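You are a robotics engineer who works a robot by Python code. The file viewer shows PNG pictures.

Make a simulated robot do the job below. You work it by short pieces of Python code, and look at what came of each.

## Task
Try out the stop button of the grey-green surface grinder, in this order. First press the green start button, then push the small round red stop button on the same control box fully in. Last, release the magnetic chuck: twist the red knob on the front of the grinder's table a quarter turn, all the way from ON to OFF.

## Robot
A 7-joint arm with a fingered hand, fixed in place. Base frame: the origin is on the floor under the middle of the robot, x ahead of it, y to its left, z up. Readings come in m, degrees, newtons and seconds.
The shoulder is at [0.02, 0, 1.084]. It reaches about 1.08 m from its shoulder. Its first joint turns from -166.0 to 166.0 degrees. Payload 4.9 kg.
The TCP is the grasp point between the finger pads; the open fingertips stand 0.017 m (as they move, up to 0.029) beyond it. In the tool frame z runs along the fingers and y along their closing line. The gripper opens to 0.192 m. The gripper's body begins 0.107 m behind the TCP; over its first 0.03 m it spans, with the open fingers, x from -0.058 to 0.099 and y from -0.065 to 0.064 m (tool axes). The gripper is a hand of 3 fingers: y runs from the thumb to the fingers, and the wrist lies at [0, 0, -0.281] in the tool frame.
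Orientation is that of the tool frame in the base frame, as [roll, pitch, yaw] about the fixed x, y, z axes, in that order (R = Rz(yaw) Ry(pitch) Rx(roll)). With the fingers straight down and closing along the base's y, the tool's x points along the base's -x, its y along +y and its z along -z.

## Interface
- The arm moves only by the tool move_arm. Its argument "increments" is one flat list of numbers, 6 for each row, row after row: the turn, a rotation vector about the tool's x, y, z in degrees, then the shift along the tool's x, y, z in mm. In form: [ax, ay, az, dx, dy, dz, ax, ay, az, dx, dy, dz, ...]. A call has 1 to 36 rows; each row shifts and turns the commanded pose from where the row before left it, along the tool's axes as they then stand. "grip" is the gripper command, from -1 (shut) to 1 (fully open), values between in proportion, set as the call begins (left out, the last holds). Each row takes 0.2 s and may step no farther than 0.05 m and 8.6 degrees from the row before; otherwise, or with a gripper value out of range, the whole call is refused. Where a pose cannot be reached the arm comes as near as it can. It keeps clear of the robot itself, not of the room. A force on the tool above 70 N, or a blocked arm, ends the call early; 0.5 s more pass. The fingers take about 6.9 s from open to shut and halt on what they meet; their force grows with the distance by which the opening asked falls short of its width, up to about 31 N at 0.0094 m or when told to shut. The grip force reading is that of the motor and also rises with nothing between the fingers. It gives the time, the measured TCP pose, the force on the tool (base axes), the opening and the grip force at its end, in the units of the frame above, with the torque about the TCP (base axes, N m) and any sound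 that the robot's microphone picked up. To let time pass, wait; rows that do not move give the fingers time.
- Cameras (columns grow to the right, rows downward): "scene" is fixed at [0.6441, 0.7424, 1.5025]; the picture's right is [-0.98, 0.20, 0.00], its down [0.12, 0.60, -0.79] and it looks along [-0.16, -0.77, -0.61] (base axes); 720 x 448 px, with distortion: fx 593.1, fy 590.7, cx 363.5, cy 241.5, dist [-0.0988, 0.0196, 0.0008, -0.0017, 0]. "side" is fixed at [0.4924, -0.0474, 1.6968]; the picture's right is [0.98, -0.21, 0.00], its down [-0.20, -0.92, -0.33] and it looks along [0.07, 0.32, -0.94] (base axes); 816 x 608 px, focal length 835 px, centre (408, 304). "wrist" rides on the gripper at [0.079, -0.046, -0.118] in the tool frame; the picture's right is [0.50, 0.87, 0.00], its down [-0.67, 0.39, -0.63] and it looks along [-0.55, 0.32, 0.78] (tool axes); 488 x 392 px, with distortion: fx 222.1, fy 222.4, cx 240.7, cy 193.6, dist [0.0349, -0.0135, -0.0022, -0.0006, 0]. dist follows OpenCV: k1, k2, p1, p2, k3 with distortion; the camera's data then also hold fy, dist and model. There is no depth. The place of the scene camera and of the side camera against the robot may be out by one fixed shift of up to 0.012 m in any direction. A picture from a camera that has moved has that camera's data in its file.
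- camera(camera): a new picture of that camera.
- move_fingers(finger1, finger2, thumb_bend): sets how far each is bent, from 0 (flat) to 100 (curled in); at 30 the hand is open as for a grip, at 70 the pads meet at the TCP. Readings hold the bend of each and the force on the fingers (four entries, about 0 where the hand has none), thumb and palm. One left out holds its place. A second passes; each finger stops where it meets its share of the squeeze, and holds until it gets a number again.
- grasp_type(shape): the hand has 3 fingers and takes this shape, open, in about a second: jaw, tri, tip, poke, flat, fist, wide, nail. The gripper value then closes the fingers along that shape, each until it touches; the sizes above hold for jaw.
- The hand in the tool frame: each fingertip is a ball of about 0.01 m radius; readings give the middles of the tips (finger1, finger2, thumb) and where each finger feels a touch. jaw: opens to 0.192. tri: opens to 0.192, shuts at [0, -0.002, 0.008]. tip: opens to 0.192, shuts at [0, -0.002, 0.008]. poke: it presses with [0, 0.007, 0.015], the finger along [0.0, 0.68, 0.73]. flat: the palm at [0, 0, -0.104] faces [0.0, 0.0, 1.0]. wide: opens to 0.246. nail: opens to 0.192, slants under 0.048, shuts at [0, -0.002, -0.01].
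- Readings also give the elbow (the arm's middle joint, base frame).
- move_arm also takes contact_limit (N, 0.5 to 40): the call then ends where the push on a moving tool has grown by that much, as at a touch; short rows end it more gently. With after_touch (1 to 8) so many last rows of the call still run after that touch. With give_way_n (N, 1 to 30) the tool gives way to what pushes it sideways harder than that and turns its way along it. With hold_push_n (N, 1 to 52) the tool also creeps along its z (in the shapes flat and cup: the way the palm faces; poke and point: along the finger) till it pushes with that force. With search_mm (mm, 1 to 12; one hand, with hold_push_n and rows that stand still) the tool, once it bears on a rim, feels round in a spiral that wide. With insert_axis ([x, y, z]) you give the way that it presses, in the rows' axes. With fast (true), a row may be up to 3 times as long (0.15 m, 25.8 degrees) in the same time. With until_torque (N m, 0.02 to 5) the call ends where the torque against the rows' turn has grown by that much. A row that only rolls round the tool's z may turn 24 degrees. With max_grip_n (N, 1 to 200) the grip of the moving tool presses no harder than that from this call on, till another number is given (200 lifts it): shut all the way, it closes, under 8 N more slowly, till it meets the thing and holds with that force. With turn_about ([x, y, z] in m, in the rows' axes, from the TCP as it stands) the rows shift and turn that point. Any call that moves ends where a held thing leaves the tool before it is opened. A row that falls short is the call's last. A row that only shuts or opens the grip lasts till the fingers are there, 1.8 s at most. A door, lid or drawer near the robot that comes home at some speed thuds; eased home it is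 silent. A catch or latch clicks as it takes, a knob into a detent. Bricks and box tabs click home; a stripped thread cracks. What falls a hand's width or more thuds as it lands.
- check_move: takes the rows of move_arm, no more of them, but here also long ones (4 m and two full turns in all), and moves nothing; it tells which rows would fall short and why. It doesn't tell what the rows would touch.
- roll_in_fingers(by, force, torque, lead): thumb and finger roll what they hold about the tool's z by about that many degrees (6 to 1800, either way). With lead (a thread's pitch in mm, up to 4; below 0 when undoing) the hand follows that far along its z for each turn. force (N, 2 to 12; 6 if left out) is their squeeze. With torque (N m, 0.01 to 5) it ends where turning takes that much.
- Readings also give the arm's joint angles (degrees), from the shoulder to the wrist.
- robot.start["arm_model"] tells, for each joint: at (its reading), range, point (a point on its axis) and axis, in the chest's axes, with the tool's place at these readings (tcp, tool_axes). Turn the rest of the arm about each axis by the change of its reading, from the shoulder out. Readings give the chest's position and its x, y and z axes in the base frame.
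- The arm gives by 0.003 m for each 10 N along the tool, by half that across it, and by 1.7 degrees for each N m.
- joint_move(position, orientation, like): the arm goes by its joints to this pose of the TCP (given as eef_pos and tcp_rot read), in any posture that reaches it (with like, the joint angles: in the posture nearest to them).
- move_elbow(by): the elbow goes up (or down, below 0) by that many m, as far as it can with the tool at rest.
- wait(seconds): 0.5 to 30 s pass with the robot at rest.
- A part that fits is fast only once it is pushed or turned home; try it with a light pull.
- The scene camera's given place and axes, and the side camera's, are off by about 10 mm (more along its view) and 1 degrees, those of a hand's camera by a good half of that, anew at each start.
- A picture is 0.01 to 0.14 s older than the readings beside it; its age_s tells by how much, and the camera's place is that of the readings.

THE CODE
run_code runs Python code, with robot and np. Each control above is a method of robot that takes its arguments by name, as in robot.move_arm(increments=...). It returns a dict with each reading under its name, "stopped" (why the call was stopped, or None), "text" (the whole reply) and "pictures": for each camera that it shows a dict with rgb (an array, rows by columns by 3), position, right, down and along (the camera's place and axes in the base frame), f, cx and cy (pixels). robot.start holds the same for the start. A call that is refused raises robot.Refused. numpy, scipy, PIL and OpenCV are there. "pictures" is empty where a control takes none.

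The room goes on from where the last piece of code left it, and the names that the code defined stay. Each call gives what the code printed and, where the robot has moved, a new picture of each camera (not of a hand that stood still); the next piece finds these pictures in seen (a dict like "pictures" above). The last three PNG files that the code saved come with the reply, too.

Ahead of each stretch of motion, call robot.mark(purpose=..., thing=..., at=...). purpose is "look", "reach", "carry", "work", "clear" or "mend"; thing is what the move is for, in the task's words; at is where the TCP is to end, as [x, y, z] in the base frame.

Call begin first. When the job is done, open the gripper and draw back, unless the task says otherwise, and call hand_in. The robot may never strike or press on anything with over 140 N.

Request:
begin()

```text
The code runs in /workdir/runs/start0.
time: 0.0
eef_pos: [0.3473, 0.36, 1.092]
tcp_rot: [180.0, 0.0, 180.0]
wrist_force: [0.8, -0.6, 1.3]
wrist_torque: [0.0, 0.0, -0.01]
grip_width: 0.1921
grasp_force: 0.0
shape: jaw
bend: [30.0, 30.0, 30.0]
finger forces: [0.0, 0.0, 0.0, 0.1, 0.0, 0.0]
fingertips: [[0.0913, 0.0521, 0.0077], [-0.0918, 0.0533, 0.0078], [0.0005, -0.1052, 0.008]]
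joint angles: [-55.7, -1.1, 9.9, 95.4, 0.0, 75.8, -34.3]
elbow: [0.0581, 0.051, 1.438]
chest position: [0.0002, -0.0001, 1.0842]
chest axes: [[1.0, 0.0, 0.0], [0.0, 1.0, -0.0001], [0.0, 0.0001, 1.0]]
at 0 s; pictures: scene, wrist, side
```

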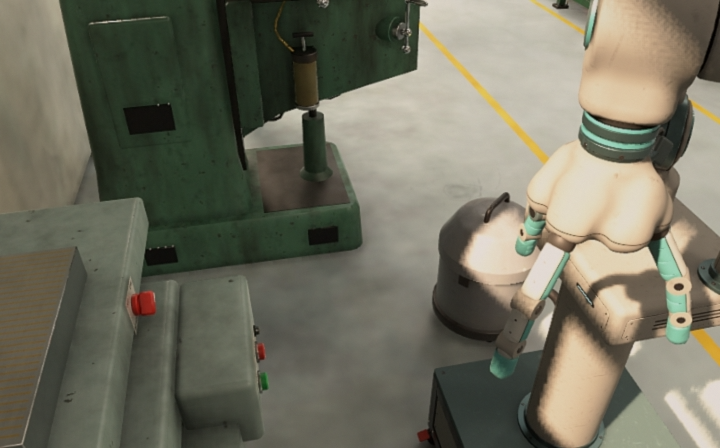

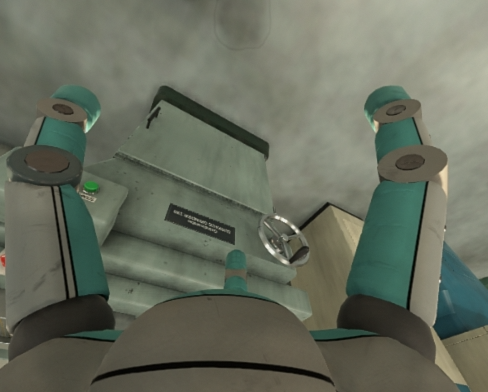

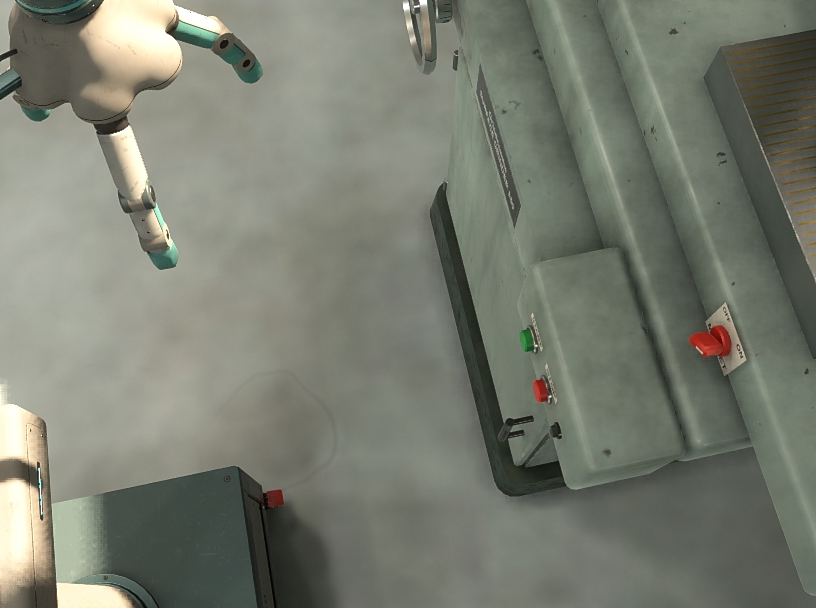

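```python
from PIL import Image
import cv2
S=robot.start
print(S.keys())
for k,v in S['pictures'].items():
    print(k,{a:(b if a!='rgb' else b.shape) for a,b in v.items()})
print(S['arm_model'])
def crop(p,box,sc,name):
    im=Image.fromarray(p['rgb']).crop(box)
    im=im.resize((im.width*sc,im.height*sc),Image.BICUBIC); im.save(name)
P=S['pictures']
crop(P['side'],(490,280,770,480),4,'a.png')
crop(P['scene'],(100,260,300,440),5,'b.png')
crop(P['wrist'],(0,130,260,320),4,'c.png')
```

```text
dict_keys(['stopped', 'text', 'time', 'eef_pos', 'tcp_rot', 'wrist_force', 'wrist_torque', 'grip_width', 'grasp_force', 'shape', 'bend', 'finger forces', 'fingertips', 'joint angles', 'elbow', 'chest position', 'chest axes', 'pictures', 'arm_model'])
scene {'position': array([0.6441, 0.7424, 1.5025]), 'right': array([-0.9799,  0.1996,  0.    ]), 'down': array([ 0.1224,  0.6008, -0.79  ]), 'along': array([-0.1577, -0.7741, -0.6131]), 'f': 593.1, 'cx': 363.5, 'cy': 241.5, 'fy': 590.7, 'dist': array([-0.0988,  0.0196,  0.0008, -0.0017,  0.    ]), 'model': 'radial', 'age_s': 0.105, 'rgb': (448, 720, 3)}
wrist {'position': array([0.2684, 0.3141, 1.2093]), 'right': array([-0.4998,  0.8662, -0.001 ]), 'down': array([0.6713, 0.3881, 0.6315]), 'along': array([ 0.5473,  0.3149, -0.7754]), 'f': 222.1, 'cx': 240.7, 'cy': 193.6, 'fy': 222.4, 'dist': array([ 0.0349, -0.0135, -0.0022, -0.0006,  0.    ]), 'model': 'radial', 'age_s': 0.046, 'rgb': (392, 488, 3)}
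side {'position': array([ 0.4924, -0.0474,  1.6968]), 'right': array([ 0.9771, -0.2127,  0.    ]), 'down': array([-0.2006, -0.9217, -0.3321]), 'along': array([ 0.0706,  0.3245, -0.9432]), 'f': 835.2, 'cx': 408.0, 'cy': 304.0, 'age_s': 0.073, 'rgb': (608, 816, 3)}
{'at': [-55.71, -1.15, 9.89, 95.44, -0.01, 75.8, -34.29], 'range': [[-164.0, 164.0], [-84.0, 118.0], [-26.0, 95.0], [2.0, 147.0], [-164.0, 164.0], [-115.0, 115.0], [-172.0, 172.0]], 'point': [[0.02, -0.0001, -0.1732], [0.02, -0.0001, 0.0002], [0.0179, -0.0031, 0.1811], [0.0555, 0.052, 0.3538], [0.1346, 0.168, 0.3592], [0.3474, 0.359, 0.289], [0.3474, 0.359, 0.219]], 'axis': [[0.0, 0.0001, -1.0], [-0.8262, 0.5634, 0.0], [-0.8262, 0.5634, 0.0], [-0.8262, 0.5634, 0.0], [0.5462, 0.801, -0.2451], [-0.8262, 0.5634, -0.0001], [0.0002, 0.0001, -1.0]], 'slides': [False, False, False, False, False, False, False], 'tcp': [0.3475, 0.359, 0.0078], 'tool_axes': [[-1.0, 0.0, -0.0002], [0.0, 1.0, 0.0001], [0.0002, 0.0001, -1.0]]}
at 0 s; pictures: a.png, b.png, c.png
```

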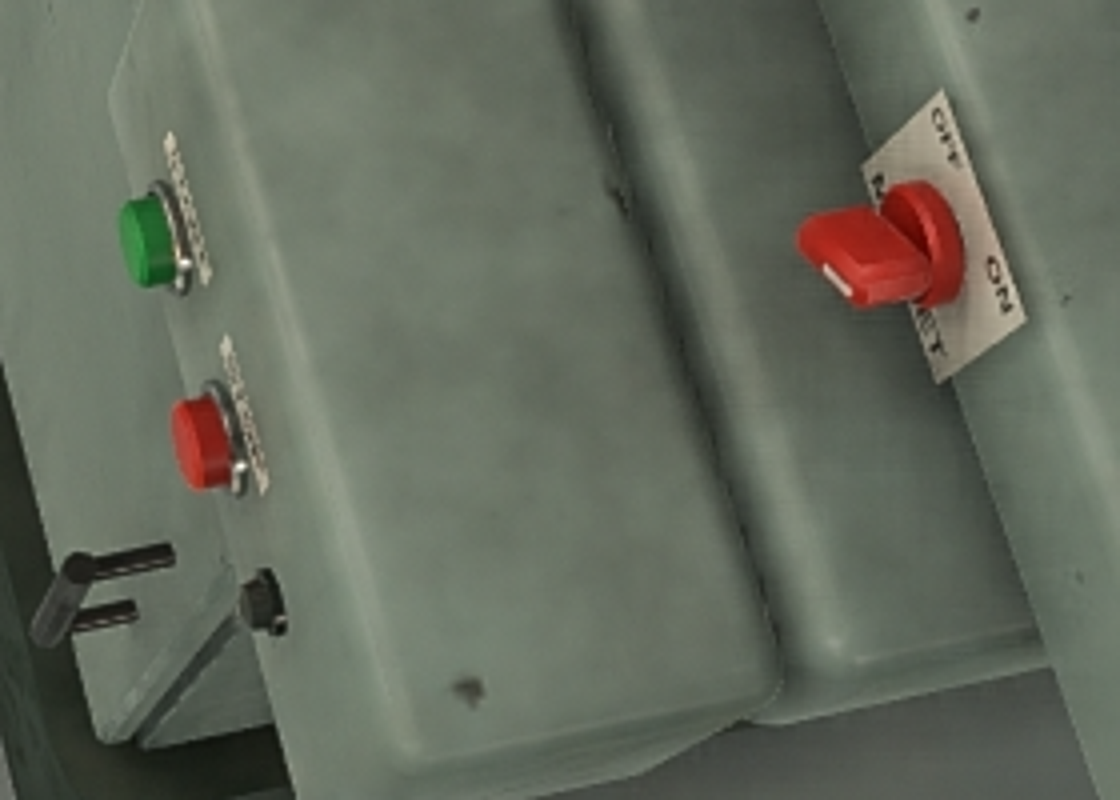

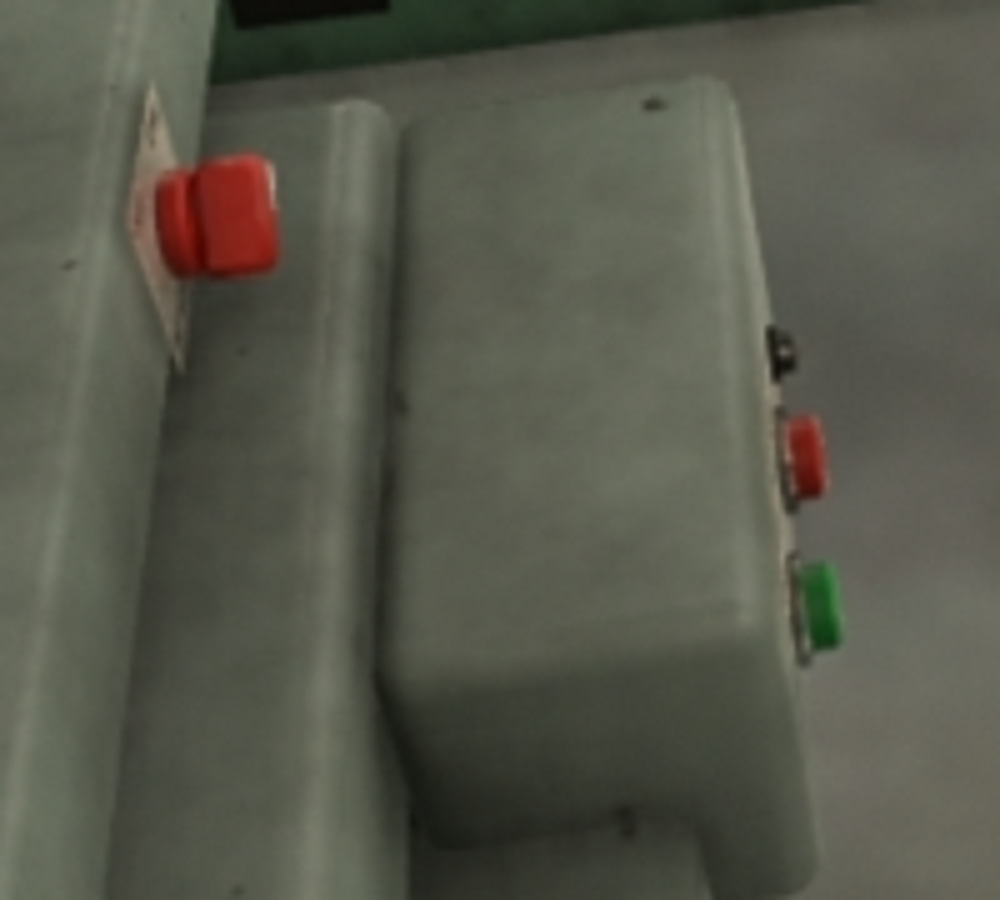

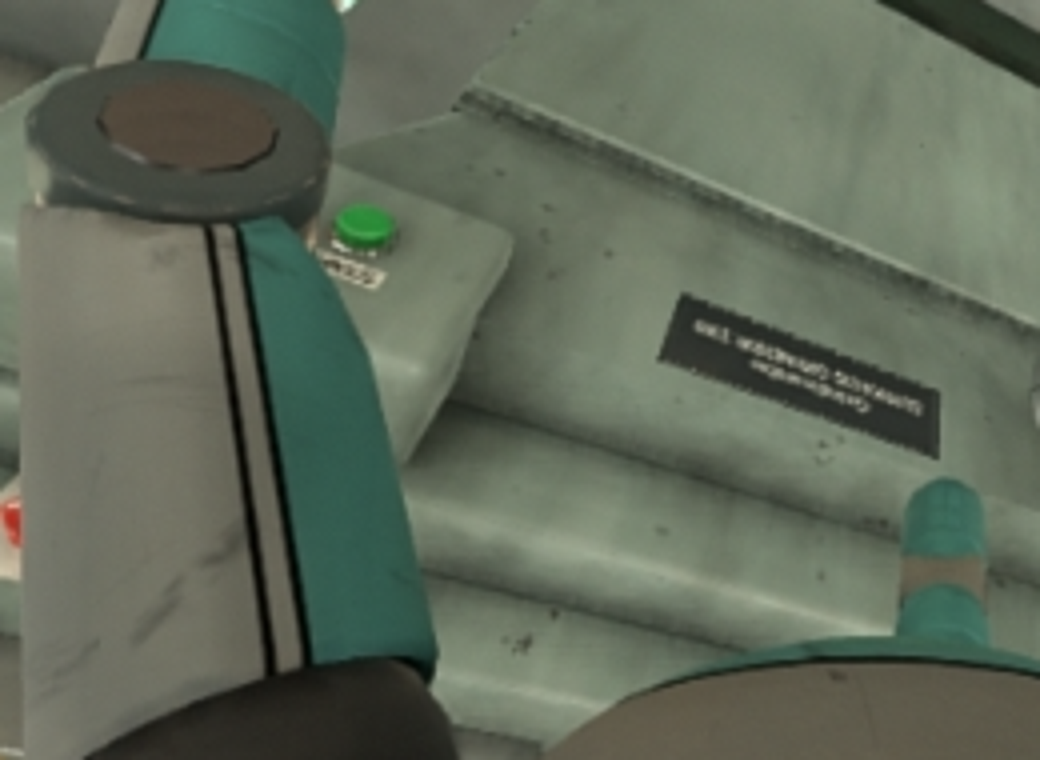

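```python
from scipy.spatial.transform import Rotation as Rot
np.set_printoptions(precision=4,suppress=True)
def Kof(p): return np.array([[p['f'],0,p['cx']],[0,p.get('fy',p['f']),p['cy']],[0,0,1.]])
def ray(p,uv):
    d=p.get('dist',np.zeros(5))
    n=cv2.undistortPoints(np.array([[uv]],float),Kof(p),np.array(d,float))[0,0]
    v=n[0]*p['right']+n[1]*p['down']+p['along']
    return np.array(p['position']),v/np.linalg.norm(v)
def proj(p,X):
    X=np.atleast_2d(X)-p['position']
    c=np.stack([X@p['right'],X@p['down'],X@p['along']],1)
    return cv2.projectPoints(c,np.zeros(3),np.zeros(3),Kof(p),np.array(p.get('dist',np.zeros(5)),float))[0][:,0]
def tri(rs):
    A=np.zeros((3,3));b=np.zeros(3)
    for o,d in rs:
        M=np.eye(3)-np.outer(d,d);A+=M;b+=M@o
    X=np.linalg.solve(A,b)
    return X,[round(float(np.linalg.norm(np.cross(X-o,d))),4) for o,d in rs]
sd=lambda u,v:(490+u/4-.5,280+v/4-.5)
sc=lambda u,v:(100+u/5-.5,260+v/5-.5)
pts={'green':(sd(133,243),sc(835,603)),'red':(sd(187,445),sc(820,455)),'knob':(sd(828,262),sc(272,215)),
'black':(sd(248,604),sc(792,352)),
'pl_top+y':(sd(943,88),sc(127,222)),'pl_top-y':(sd(1027,320),sc(151,83)),'pl_bot+y':(sd(862,168),sc(181,375)),'spot':(sd(468,688),sc(654,104)),'spot2':(sd(1066,298),sc(70,265))}
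for k,(a,b) in pts.items():
    print(k,tri([ray(P['side'],a),ray(P['scene'],b)]))
print(tri([ray(P['side'],pts['green'][0]),ray(P['scene'],pts['green'][1]),ray(P['wrist'],(90.5,185.5))]))
print(tri([ray(P['side'],pts['green'][0]),ray(P['wrist'],(90.5,185.5))]))
print(tri([ray(P['scene'],pts['green'][1]),ray(P['wrist'],(90.5,185.5))]))
def RT(r): return Rot.from_euler('xyz',r['tcp_rot'],degrees=True).as_matrix(),np.array(r['eef_pos'])
R,t=RT(S)
tips=np.array(S['fingertips'])@R.T+t
print(tips)
for k in P: print(k,proj(P[k],tips))
crop(P['side'],(0,0,300,300),3,'a.png')
crop(P['scene'],(460,180,720,400),4,'b.png')
```

```text
green (array([0.6707, 0.1835, 0.8302]), [0.0008, 0.0008])
red (array([0.6705, 0.1263, 0.8302]), [0.001, 0.001])
knob (array([0.8072, 0.1142, 0.9434]), [0.0019, 0.0019])
black (array([0.6755, 0.0818, 0.8301]), [0.0016, 0.0016])
pl_top+y (array([0.8356, 0.1423, 0.9721]), [0.0026, 0.0026])
pl_top-y (array([0.8354, 0.0857, 0.9717]), [0.0025, 0.0025])
pl_bot+y (array([0.8358, 0.1417, 0.914 ]), [0.0022, 0.0022])
spot (array([0.7064, 0.0405, 0.9028]), [0.002, 0.002])
spot2 (array([0.8697, 0.0983, 0.9204]), [0.0017, 0.0017])
(array([0.671 , 0.184 , 0.8327]), [0.0018, 0.0012, 0.0017])
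(array([0.6697, 0.1835, 0.8351]), [0.0014, 0.0014])
(array([0.6717, 0.1848, 0.8334]), [0.001, 0.001])
[[0.256  0.4121 1.0843]
 [0.4391 0.4133 1.0842]
 [0.3468 0.2548 1.084 ]]
scene [[678.1842 325.9117]
 [509.393  357.3213]
 [530.9008 242.635 ]]
wrist [[411.2423 101.0189]
 [241.4245 268.0486]
 [ 71.7152 100.6485]]
side [[ 21.3814 100.8971]
 [234.7698  61.0248]
 [148.8965 246.5207]]
at 0 s; pictures: a.png, b.png
```

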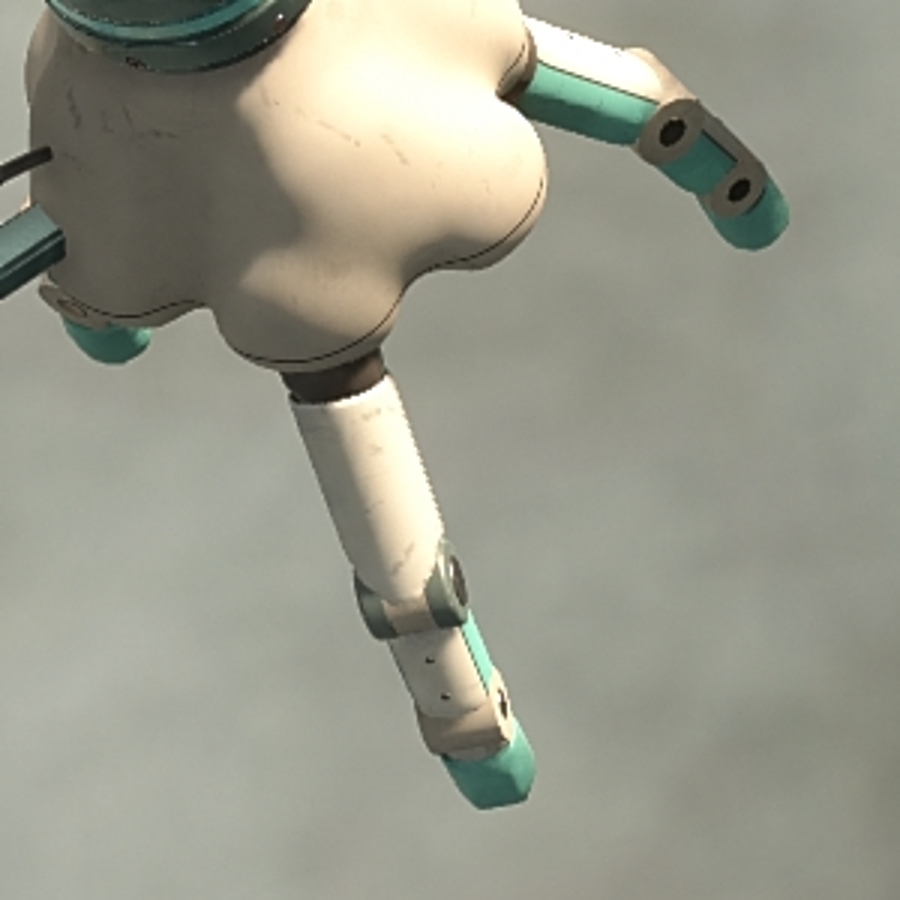

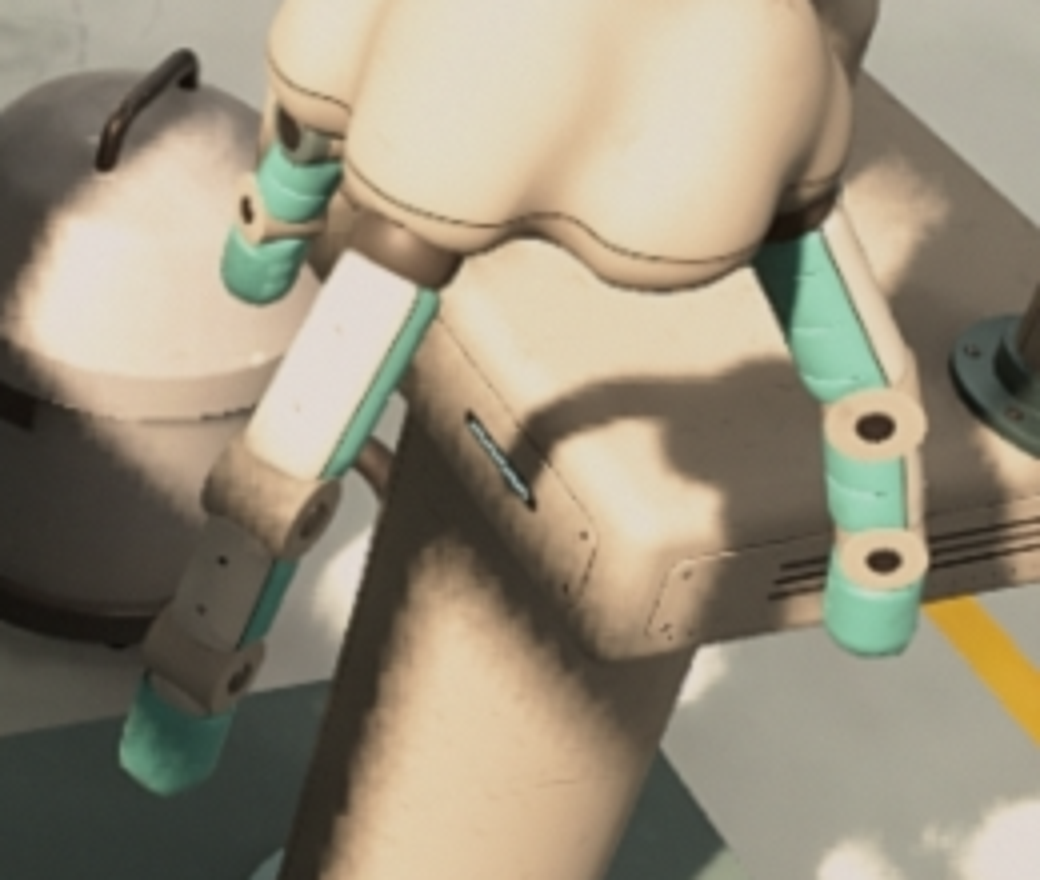

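```python
robot.mark(purpose="reach",thing="green start button",at=[0.60,0.187,0.83])
r=robot.grasp_type(shape='poke')
print(r['text'])
```

```text
time: 1.6
eef_pos: [0.3473, 0.36, 1.092]
tcp_rot: [180.0, 0.0, 180.0]
wrist_force: [-0.1, 0.5, -0.1]
wrist_torque: [0.01, -0.02, 0.03]
grip_width: 0.0
grasp_force: 0.1
shape: poke
bend: [77.0, 77.0, 92.0]
finger forces: [0.1, 0.0, 0.0, 0.1, 0.0, 0.0]
fingertips: [[0.0228, 0.0129, -0.0358], [-0.0229, 0.0138, -0.0368], [0.0004, 0.0006, 0.0081]]
joint angles: [-55.7, -1.2, 9.9, 95.4, 0.0, 75.8, -34.3]
elbow: [0.0516, 0.052, 1.4346]
chest position: [0.0002, -0.0001, 1.0842]
chest axes: [[1.0, 0.0, 0.0], [0.0, 1.0, -0.0001], [0.0, 0.0001, 1.0]]
at 2 s; pictures: scene, wrist, side
```

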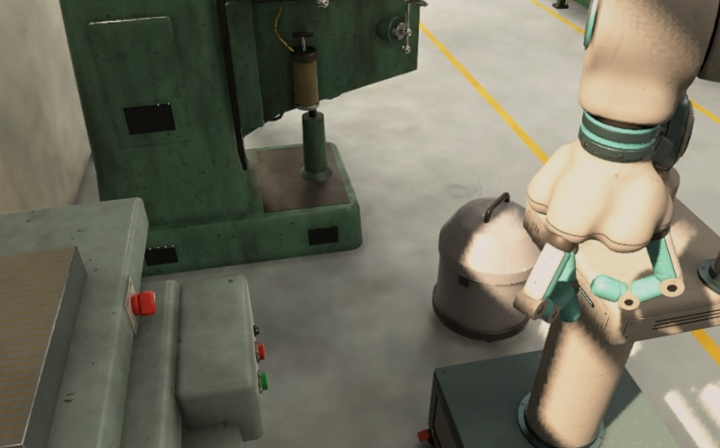

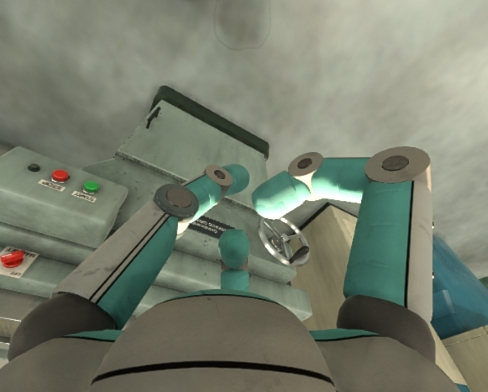

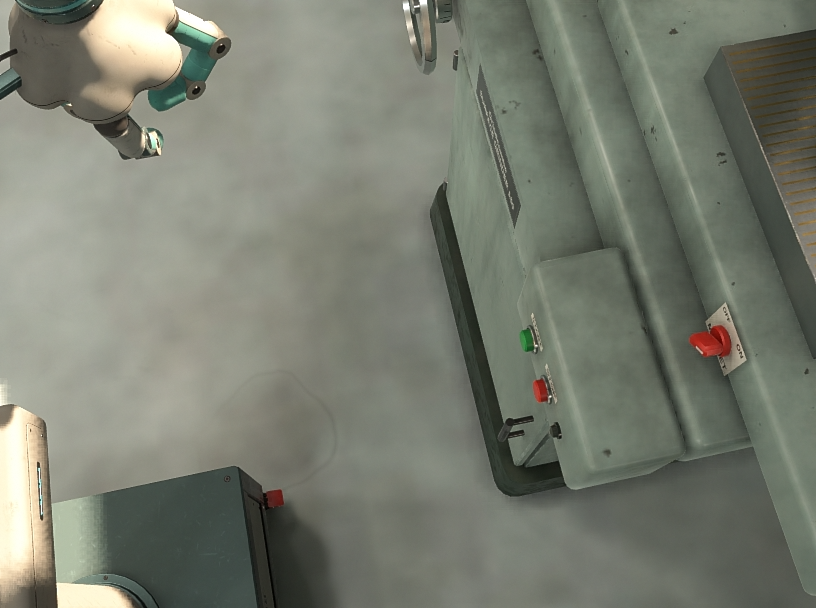

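```python
P1=dict(seen); r1=r
crop(P1['wrist'],(0,135,150,295),7,'a.png')
crop(P1['side'],(670,290,770,390),10,'b.png')
crop(P1['scene'],(110,265,180,345),12,'c.png')
```

```text
at 2 s; pictures: a.png, b.png, c.png
```

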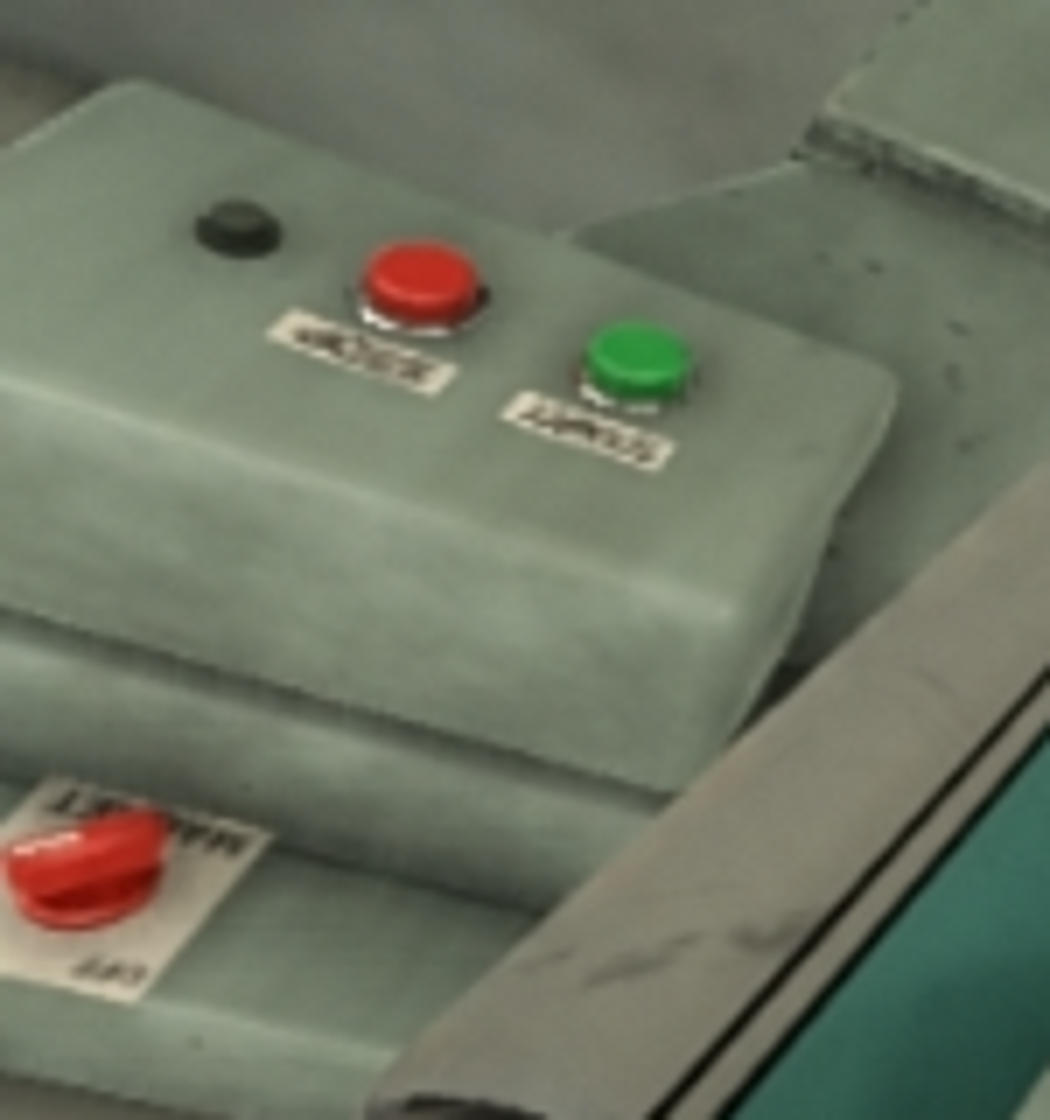

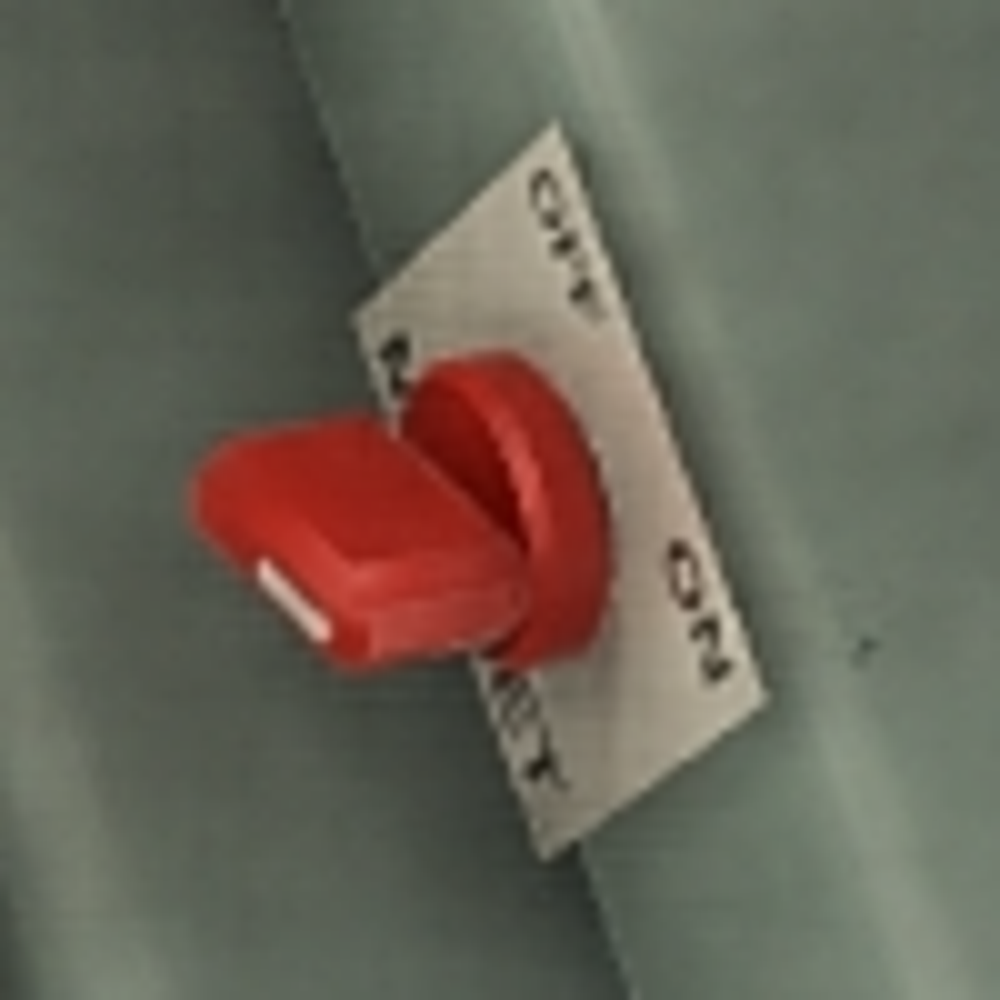

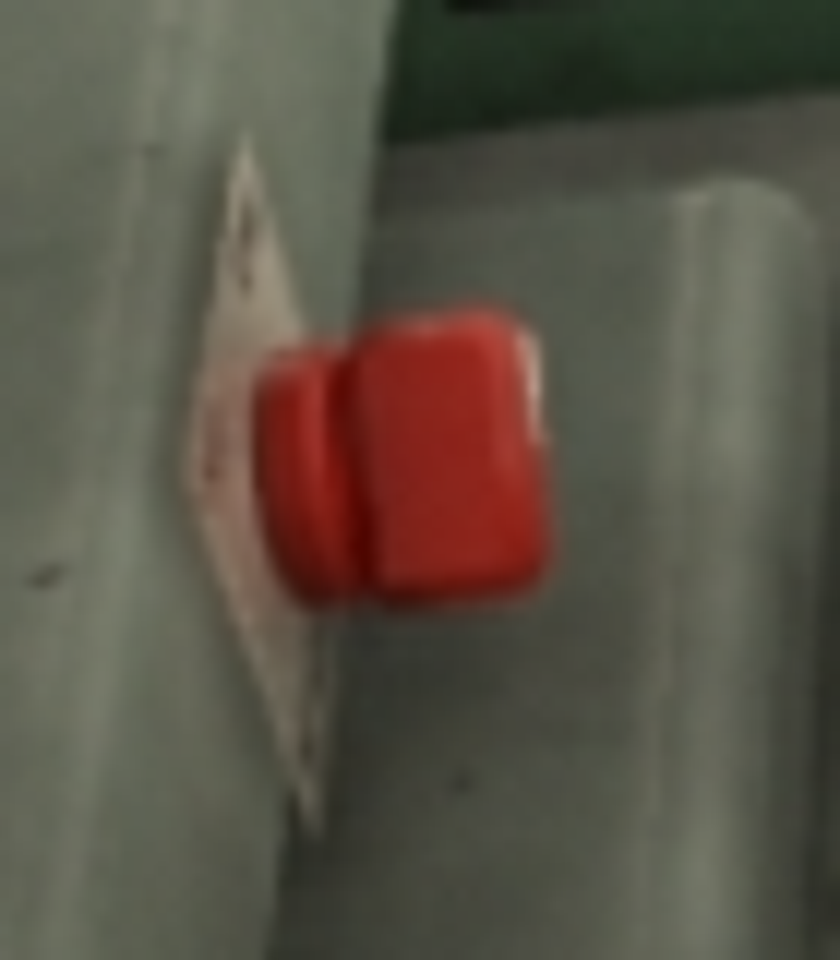

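```python
from scipy.optimize import least_squares
def cr(x0,y0,s): return lambda u,v:(x0+u/s,y0+v/s)
OBS=[] # cam, pic, point name or xyz, uv, sigma
def add(cam,pic,f,d,sig=0.7):
    for k,uv in d: OBS.append((cam,pic,k,np.array(f(*uv))-0.5,sig))
add('side',P['side'],cr(490,280,4),[('green',(133,243)),('red',(187,445)),('spot',(468,688))])
add('scene',P['scene'],cr(100,260,5),[('green',(835,603)),('red',(820,455)),('spot',(654,104))])
add('side',P['side'],cr(670,290,10),[('TL',(555,118)),('TR',(770,703)),('BL',(352,320)),('BR',(543,863)),('mark',(294,602))],0.5)
add('scene',P['scene'],cr(110,265,12),[('TL',(183,480)),('TR',(245,125)),('BL',(315,845)),('mark',(532,385))],0.7)
add('wrist',P1['wrist'],cr(0,135,7),[('green',(638,353)),('red',(422,275)),('TL',(137,1002)),('BL',(275,833)),('BR',(50,775)),('mark',(46,845))],0.5)
add('side',P['side'],cr(0,0,3),[(tips[0],(107,325)),(tips[1],(750,213)),(tips[2],(493,768))],1.5)
add('scene',P['scene'],cr(460,180,4),[(tips[0],(873,610)),(tips[1],(170,745)),(tips[2],(260,266))],1.5)
add('wrist',P['wrist'],cr(0,0,1),[(tips[1],(236.5,260))],4)
def corr(p,c):
    q=dict(p); M=np.stack([p['right'],p['down'],p['along']],1)
    q['position']=p['position']+M@c[:3]
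    M=M@Rot.from_rotvec(c[3:]).as_matrix()
    q['right'],q['down'],q['along']=M.T
    return q
CAMS=['side','scene','wrist']
def BA(verbose=True):
    names=sorted({o[2] for o in OBS if isinstance(o[2],str)})
    x0=np.concatenate([np.zeros(18)]+[tri([ray(o[1],o[3]) for o in OBS if isinstance(o[2],str) and o[2]==n])[0] for n in names])
    pr=np.array(([.01,.01,.015]+[.015]*3)*2+[.005,.005,.007]+[.009]*3)
    def res(x):
        out=[x[:18]/pr]
        for cam,pic,k,uv,s in OBS:
            i=CAMS.index(cam)
            X=x[18+3*names.index(k):][:3] if isinstance(k,str) else k
            out.append((proj(corr(pic,x[6*i:6*i+6]),X)[0]-uv)/s)
        return np.concatenate(out)
    s=least_squares(res,x0,x_scale=0.01)
    sdv=np.sqrt(np.diag(np.linalg.inv(s.jac.T@s.jac)))
    C={c:s.x[6*i:6*i+6] for i,c in enumerate(CAMS)}
    W={n:s.x[18+3*i:21+3*i] for i,n in enumerate(names)}
    if verbose:
        print('cost',s.cost,C)
        for i,n in enumerate(names): print(n,W[n],sdv[18+3*i:21+3*i])
        for o,e in zip(OBS,s.fun[18:].reshape(-1,2)):
            if np.abs(e).max()>1.5: print(o[0],o[2],e)
    return C,W
C,W=BA()
crop(P['wrist'],(0,60,488,300),2,'a.png')
crop(P1['wrist'],(150,130,350,300),5,'b.png')
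R1,t1=RT(r1); tips1=np.array(r1['fingertips'])@R1.T+t1
print(proj(P1['wrist'],tips1), proj(corr(P1['wrist'],C['wrist']),tips1),proj(corr(P1['wrist'],C['wrist']),tips))
```

```text
cost 5.733165298845534 {'side': array([-0.0092, -0.0025,  0.0055,  0.0089, -0.0045, -0.0049]), 'scene': array([ 0.0093, -0.0003,  0.0187,  0.0067,  0.0036,  0.0026]), 'wrist': array([ 0.0046,  0.0024, -0.0089, -0.0034,  0.0015,  0.0008])}
BL [0.8137 0.1515 0.9333] [0.0039 0.0029 0.0042]
BR [0.8137 0.0966 0.9335] [0.004  0.0031 0.0044]
TL [0.8141 0.1521 0.9877] [0.0037 0.0028 0.0039]
TR [0.8134 0.096  0.9895] [0.0038 0.003  0.0042]
green [0.6546 0.1915 0.8532] [0.0029 0.0026 0.0042]
mark [0.7856 0.1187 0.966 ] [0.0035 0.0029 0.004 ]
red [0.6547 0.1364 0.8529] [0.003  0.0028 0.0044]
spot [0.6894 0.0527 0.9212] [0.0031 0.003  0.0045]
[[286.098  211.3582]
 [242.1452 259.6544]
 [242.3415 181.4024]] [[273.9334 204.9067]
 [234.7178 251.1784]
 [235.6219 178.0748]] [[390.7938 102.4338]
 [236.632  261.9721]
 [ 74.3557 101.9566]]
at 2 s; pictures: a.png, b.png
```

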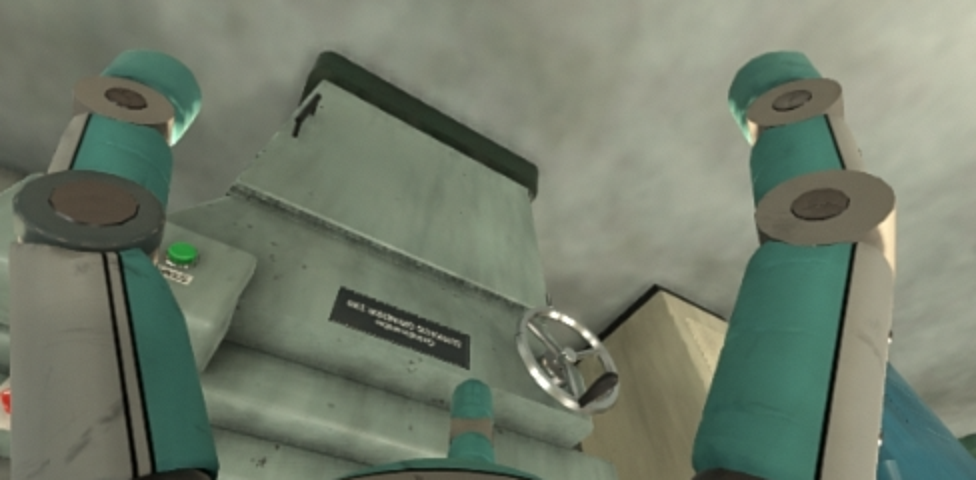

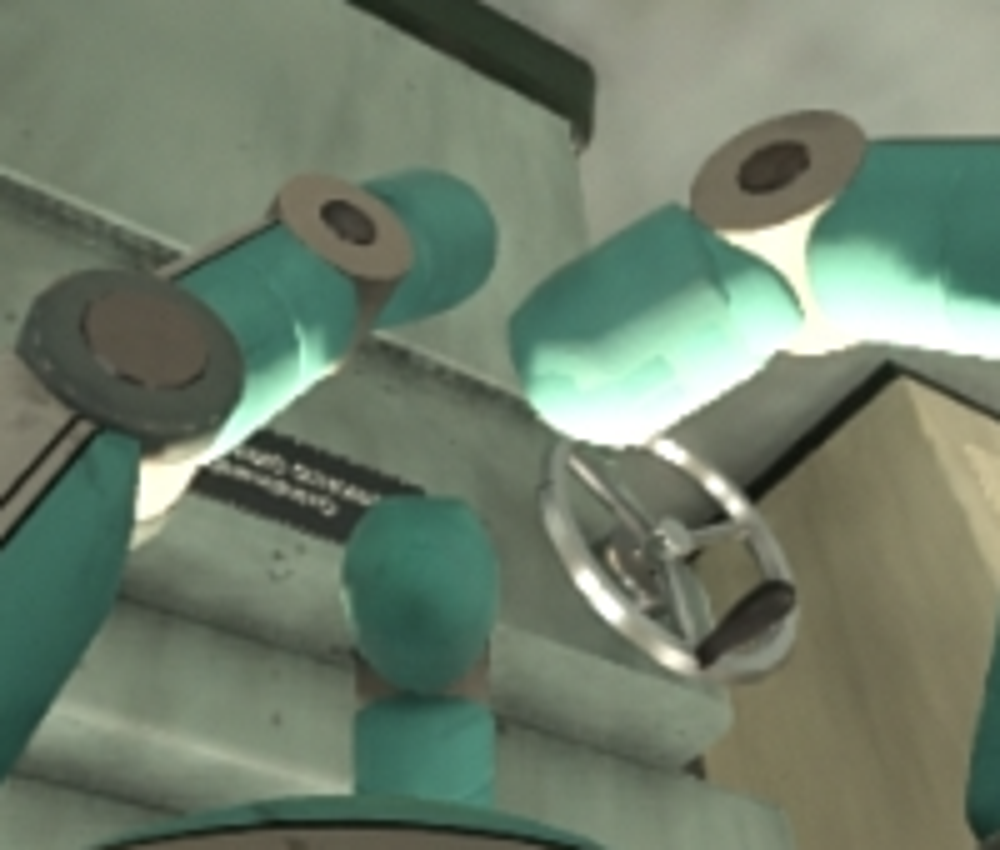

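```python
from scipy.spatial.transform import Slerp
def ori(pitch):
    a=np.radians(pitch); z=np.array([np.cos(a),0,-np.sin(a)]); x=np.array([0,1.,0]); return np.stack([x,np.cross(z,x),z],1)
def rows_from(R0,t0,poses):
    out=[]
    for R_,t_ in poses:
        out+=list(Rot.from_matrix(R0.T@R_).as_rotvec(degrees=True))+list(R0.T@(t_-t0)*1000)
        R0,t0=R_,t_
    return [float(v) for v in out]
def ease(n):
    s=np.arange(1,n+1)/n; return s*s*(3-2*s)
def line(R0,t0,R_,t_,n,smooth=True):
    sl=Slerp([0,1],Rot.from_matrix([R0,R_]))
    ss=ease(n) if smooth else np.arange(1,n+1)/n
    return [(sl(min(s,1)).as_matrix(),t0+(t_-t0)*s) for s in ss]
Rp=ori(25)
tipT=np.array([0,0.0003,0.008])
tgt=W['green']+[-0.07,0,0]-Rp@tipT
rows=rows_from(R1,t1,line(R1,t1,Rp,tgt,20))
print(tgt,np.linalg.norm(np.array(rows).reshape(-1,6)[:,:3],axis=1).max())
print(robot.check_move(increments=rows)['text'])
```

```text
[0.5773 0.1915 0.8563] 7.9817748378346405
every row is in reach
fingertips at the last pose, as now bent (base frame): [[0.55, 0.214, 0.883], [0.55, 0.168, 0.884], [0.585, 0.191, 0.854]]
at 2 s; pictures: scene, wrist, side
```

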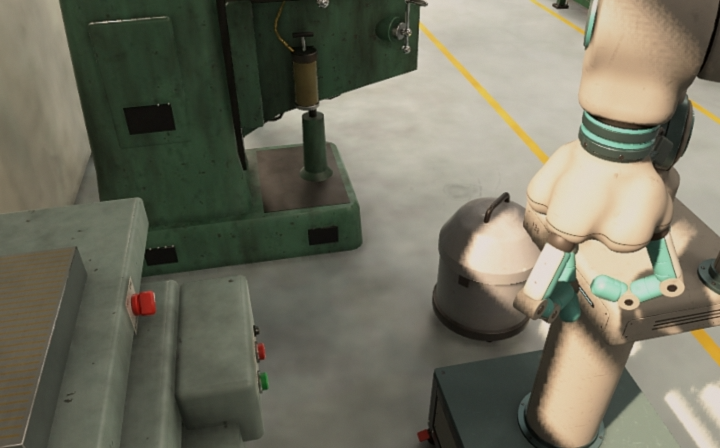

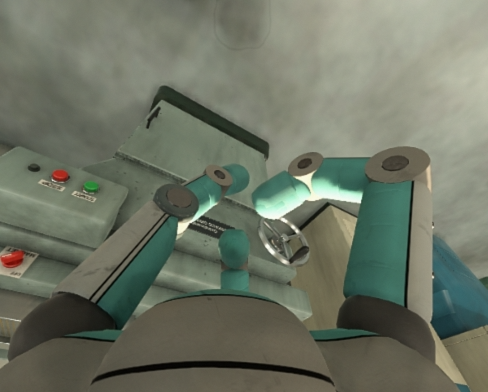

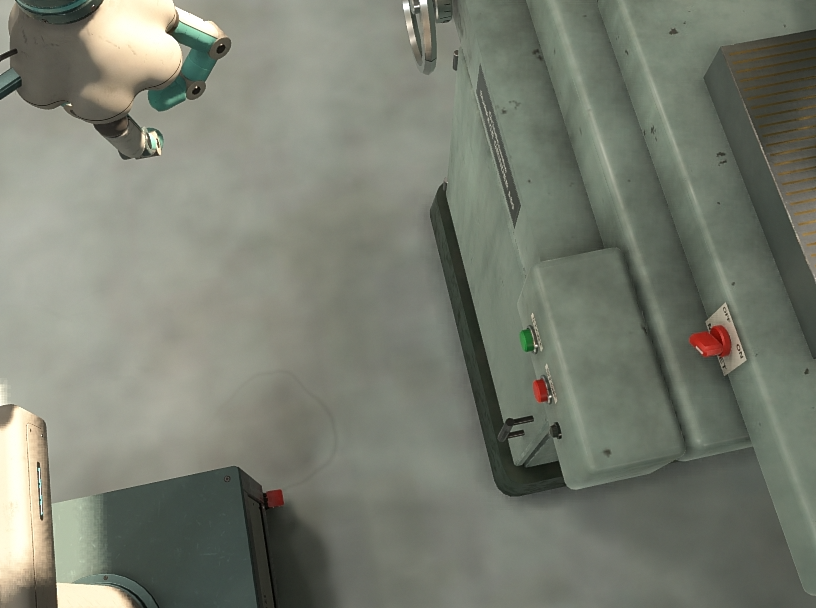

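```python
AM=S['arm_model']; q0=np.array(AM['at']); rng=np.array(AM['range']); AP=np.array(AM['point']); AA=np.array(AM['axis']); chest=np.array(S['chest position'])
def fk(q,full=False):
    Rr=np.eye(3);tt=np.zeros(3);ps=[];ax=[]
    for i in range(7):
        ps.append(Rr@AP[i]+tt+chest);ax.append(Rr@AA[i])
        Ri=Rot.from_rotvec(AA[i]/np.linalg.norm(AA[i])*np.radians(q[i]-q0[i])).as_matrix()
        tt=tt+Rr@(AP[i]-Ri@AP[i]);Rr=Rr@Ri
    Rt=Rr@np.array(AM['tool_axes']).T; p=Rr@np.array(AM['tcp'])+tt+chest
    return (Rt,p,np.array(ps),np.array(ax)) if full else (Rt,p)
def ik(q,R_,t_):
    q=np.array(q,float)
    for _ in range(60):
        Rt,p,ps,ax=fk(q,True)
        e=np.concatenate([t_-p,0.3*Rot.from_matrix(R_@Rt.T).as_rotvec()])
        if np.linalg.norm(e)<1e-5:break
        J=np.vstack([np.cross(ax,p-ps).T,0.3*ax.T])
        q=np.clip(q+np.degrees(J.T@np.linalg.solve(J@J.T+1e-4*np.eye(6),e)),rng[:,0],rng[:,1])
    return q,np.linalg.norm(e)
def sim(q,poses,every=4):
    for i,(R_,t_) in enumerate(poses):
        q,e=ik(q,R_,t_)
        if i%every==every-1 or i==len(poses)-1: print(i,q.round(0),round(e,4))
    return q
def Rx(a): return Rot.from_rotvec([a,0,0],degrees=True).as_matrix()
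def Ry(a): return Rot.from_rotvec([0,a,0],degrees=True).as_matrix()
def Rz(a): return Rot.from_rotvec([0,0,a],degrees=True).as_matrix()
Rup=np.stack([[0,0,1.],[0,-1,0],[1,0,0]],1)
Kn=np.array([0.787,0.124,0.961])
for pitch in (25,):
    q=sim(r1['joint angles'],line(R1,t1,ori(pitch),tgt,20))
    tr=tgt+[0.04,-0.055,0]
    q=sim(q,line(ori(pitch),tgt,ori(pitch),tr,4))
    Ron=Ry(18)@Rx(45)@Rup
    print(Ron)
    q=sim(q,line(ori(pitch),tr,Ron,Kn,20))
    q=sim(q,[(Ry(18)@Rx(45-a)@Rup,Kn) for a in np.arange(1,13)*7.5])
```

```text
3 [-53.  -7.  12. 103.  -2.  64. -28.] 0.0
7 [-48. -17.  20. 119. -12.  35.  -5.] 0.0
11 [-35. -48.  70. 113. -80.  12.  75.] 0.0
15 [ -24.  -51.   95.   97. -140.   25.  147.] 0.0
19 [ -24.  -37.   95.   91. -143.   37.  160.] 0.0
3 [ -12.  -35.   95.   85. -160.   32.  168.] 0.0
[[ 0.2185 -0.2185  0.9511]
 [-0.7071 -0.7071  0.    ]
 [ 0.6725 -0.6725 -0.309 ]]
3 [ -11.  -36.   95.   81. -161.   29.  172.] 0.0618
7 [ -11.  -47.   95.   73. -150.   25.  172.] 0.2627
11 [ -16.  -83.   95.   84. -119.   27.  172.] 0.4856
15 [ -40.  -84.   95.  115. -103.   62.  172.] 0.8603
19 [-20.  47. -26. 118.  35. -35. 111.] 0.0
3 [-20.  46. -25. 117.  35. -35.  81.] 0.0
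7 [-20.  46. -24. 117.  35. -35.  51.] 0.0
11 [-20.  45. -23. 117.  35. -35.  22.] 0.0
at 2 s; pictures: none, as the robot has not moved
```

```python
ql,e=ik([-24,20,20,118,37,-37,-20],Rp,tgt); print(ql,e)
qa=np.array(r1['joint angles'])
for s in np.linspace(0,1,9):
    Rt,p,ps,ax=fk(qa+(ql-qa)*s,True); print(round(s,2),p,ps[5])
q=sim(ql,line(Rp,tgt,Rp,tr,4))
q=sim(q,line(Rp,tr,Ron,Kn,20))
q=sim(q,[(Ry(18)@Rx(45-a)@Rup,Kn) for a in np.arange(1,13)*7.5])
```

```text
[-39.4474  19.3883  20.1855 117.953   49.8715 -48.857  -18.8052] 7.892837876181983e-07
0.0 [0.3478 0.359  1.0926] [0.3476 0.3587 1.3738]
0.12 [0.3687 0.404  1.0374] [0.3637 0.3525 1.3138]
0.25 [0.3961 0.4361 0.9915] [0.3746 0.3402 1.255 ]
0.38 [0.4313 0.4507 0.9533] [0.3798 0.3228 1.1983]
0.5 [0.4723 0.4437 0.921 ] [0.3793 0.301  1.1447]
0.62 [0.5144 0.4124 0.8938] [0.373 0.276 1.095]
0.75 [0.5505 0.3569 0.8723] [0.3612 0.2488 1.0498]
0.88 [0.5735 0.2809 0.8587] [0.3441 0.2203 1.0097]
1.0 [0.5773 0.1915 0.8563] [0.3224 0.1916 0.9751]
3 [-30.  20.  21. 117.  39. -47. -15.] 0.0
3 [-28.  19.  21. 115.  37. -45.  -1.] 0.0
7 [-25.  18.  22. 110.  33. -41.  32.] 0.0
11 [-22.  19.  23. 103.  31. -38.  70.] 0.0
15 [-21.  21.  22.  96.  34. -35.  98.] 0.0
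19 [-20.  22.  22.  92.  37. -33. 109.] 0.0
3 [-20.  24.  19.  94.  37. -33.  80.] 0.0
7 [-20.  25.  17.  95.  36. -34.  50.] 0.0
11 [-20.  26.  15.  97.  36. -34.  20.] 0.0
at 2 s; pictures: none, as the robot has not moved
```

```python
hw=tri([ray(corr(P['side'],C['side']),(428,72)),ray(corr(P1['wrist'],C['wrist']),(260,228))]); print('handwheel near edge',hw)
d=min(np.linalg.norm(fk(qa+(ql-qa)*s)[1]-hw[0]) for s in np.linspace(0,1,30)); print(d)
assert d>0.15
robot.mark(purpose="reach",thing="green start button",at=[float(v) for v in tgt])
r=robot.joint_move(position=[float(v) for v in tgt],orientation=[float(v) for v in Rot.from_matrix(Rp).as_euler('xyz',degrees=True)],like=[float(v) for v in ql])
print(r['text'])
```

```text
handwheel near edge (array([0.6399, 0.5895, 0.7946]), [0.0087, 0.0087])
0.23869716600178448
time: 6.1
eef_pos: [0.5786, 0.1921, 0.8573]
tcp_rot: [115.1, 0.1, 89.9]
wrist_force: [0.1, 0.6, 0.6]
wrist_torque: [0.02, -0.01, 0.01]
grip_width: 0.0
grasp_force: 0.1
shape: poke
bend: [76.0, 76.0, 91.0]
finger forces: [0.0, 0.0, 0.0, 0.1, 0.1, 0.1]
fingertips: [[0.0253, 0.0144, -0.0391], [-0.0246, 0.0145, -0.0389], [0.0003, 0.0004, 0.0077]]
joint angles: [-39.4, 18.8, 21.1, 117.3, 50.1, -48.7, -19.1]
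elbow: [0.1771, 0.1305, 1.3685]
chest position: [0.0002, -0.0001, 1.0842]
chest axes: [[1.0, 0.0, 0.0], [0.0, 1.0, -0.0001], [0.0, 0.0001, 1.0]]
at 6 s; pictures: scene, wrist, side
```

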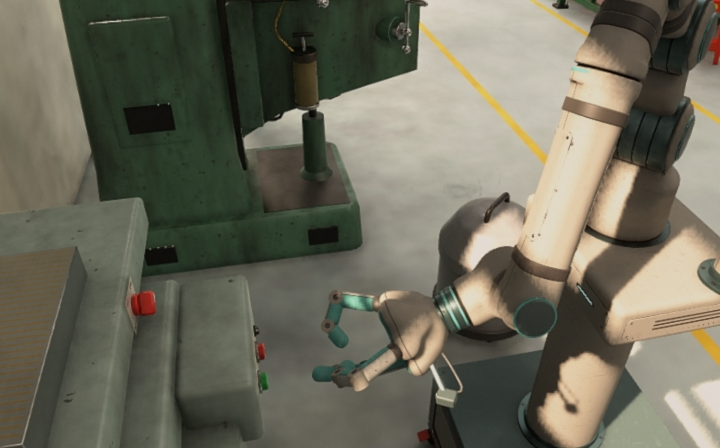

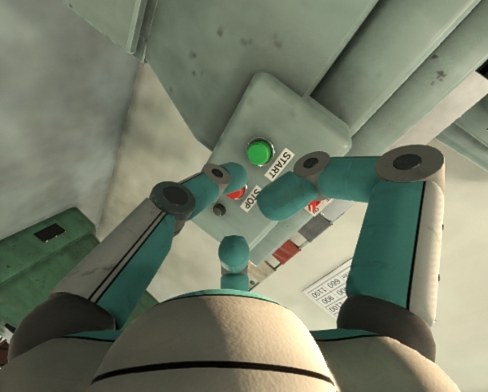

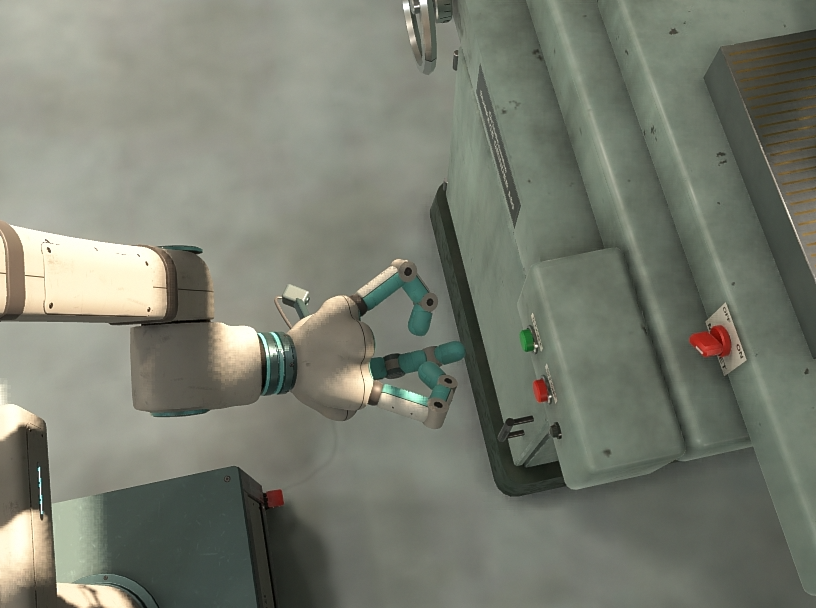

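```python
P2=dict(seen); r2=r
R2,t2=RT(r2); tips2=np.array(r2['fingertips'])@R2.T+t2
for k in P2: print(k,proj(corr(P2[k],C[k]),np.vstack([tips2,W['green'],W['red']])))
crop(P2['wrist'],(200,120,340,240),7,'a.png')
crop(P2['side'],(390,290,570,420),6,'b.png')
crop(P2['scene'],(240,300,370,410),8,'c.png')
```

```text
scene [[345.5213 366.1478]
 [338.8987 338.9837]
 [316.6379 372.054 ]
 [266.5201 379.9322]
 [263.4104 350.4928]]
wrist [[280.3829 205.2836]
 [235.5643 253.7152]
 [236.0471 177.5659]
 [260.8677 153.1227]
 [234.1437 190.3059]]
side [[420.0445 327.1182]
 [430.781  373.6274]
 [458.8279 352.3613]
 [522.7714 340.409 ]
 [536.3157 390.4886]]
at 6 s; pictures: a.png, b.png, c.png
```

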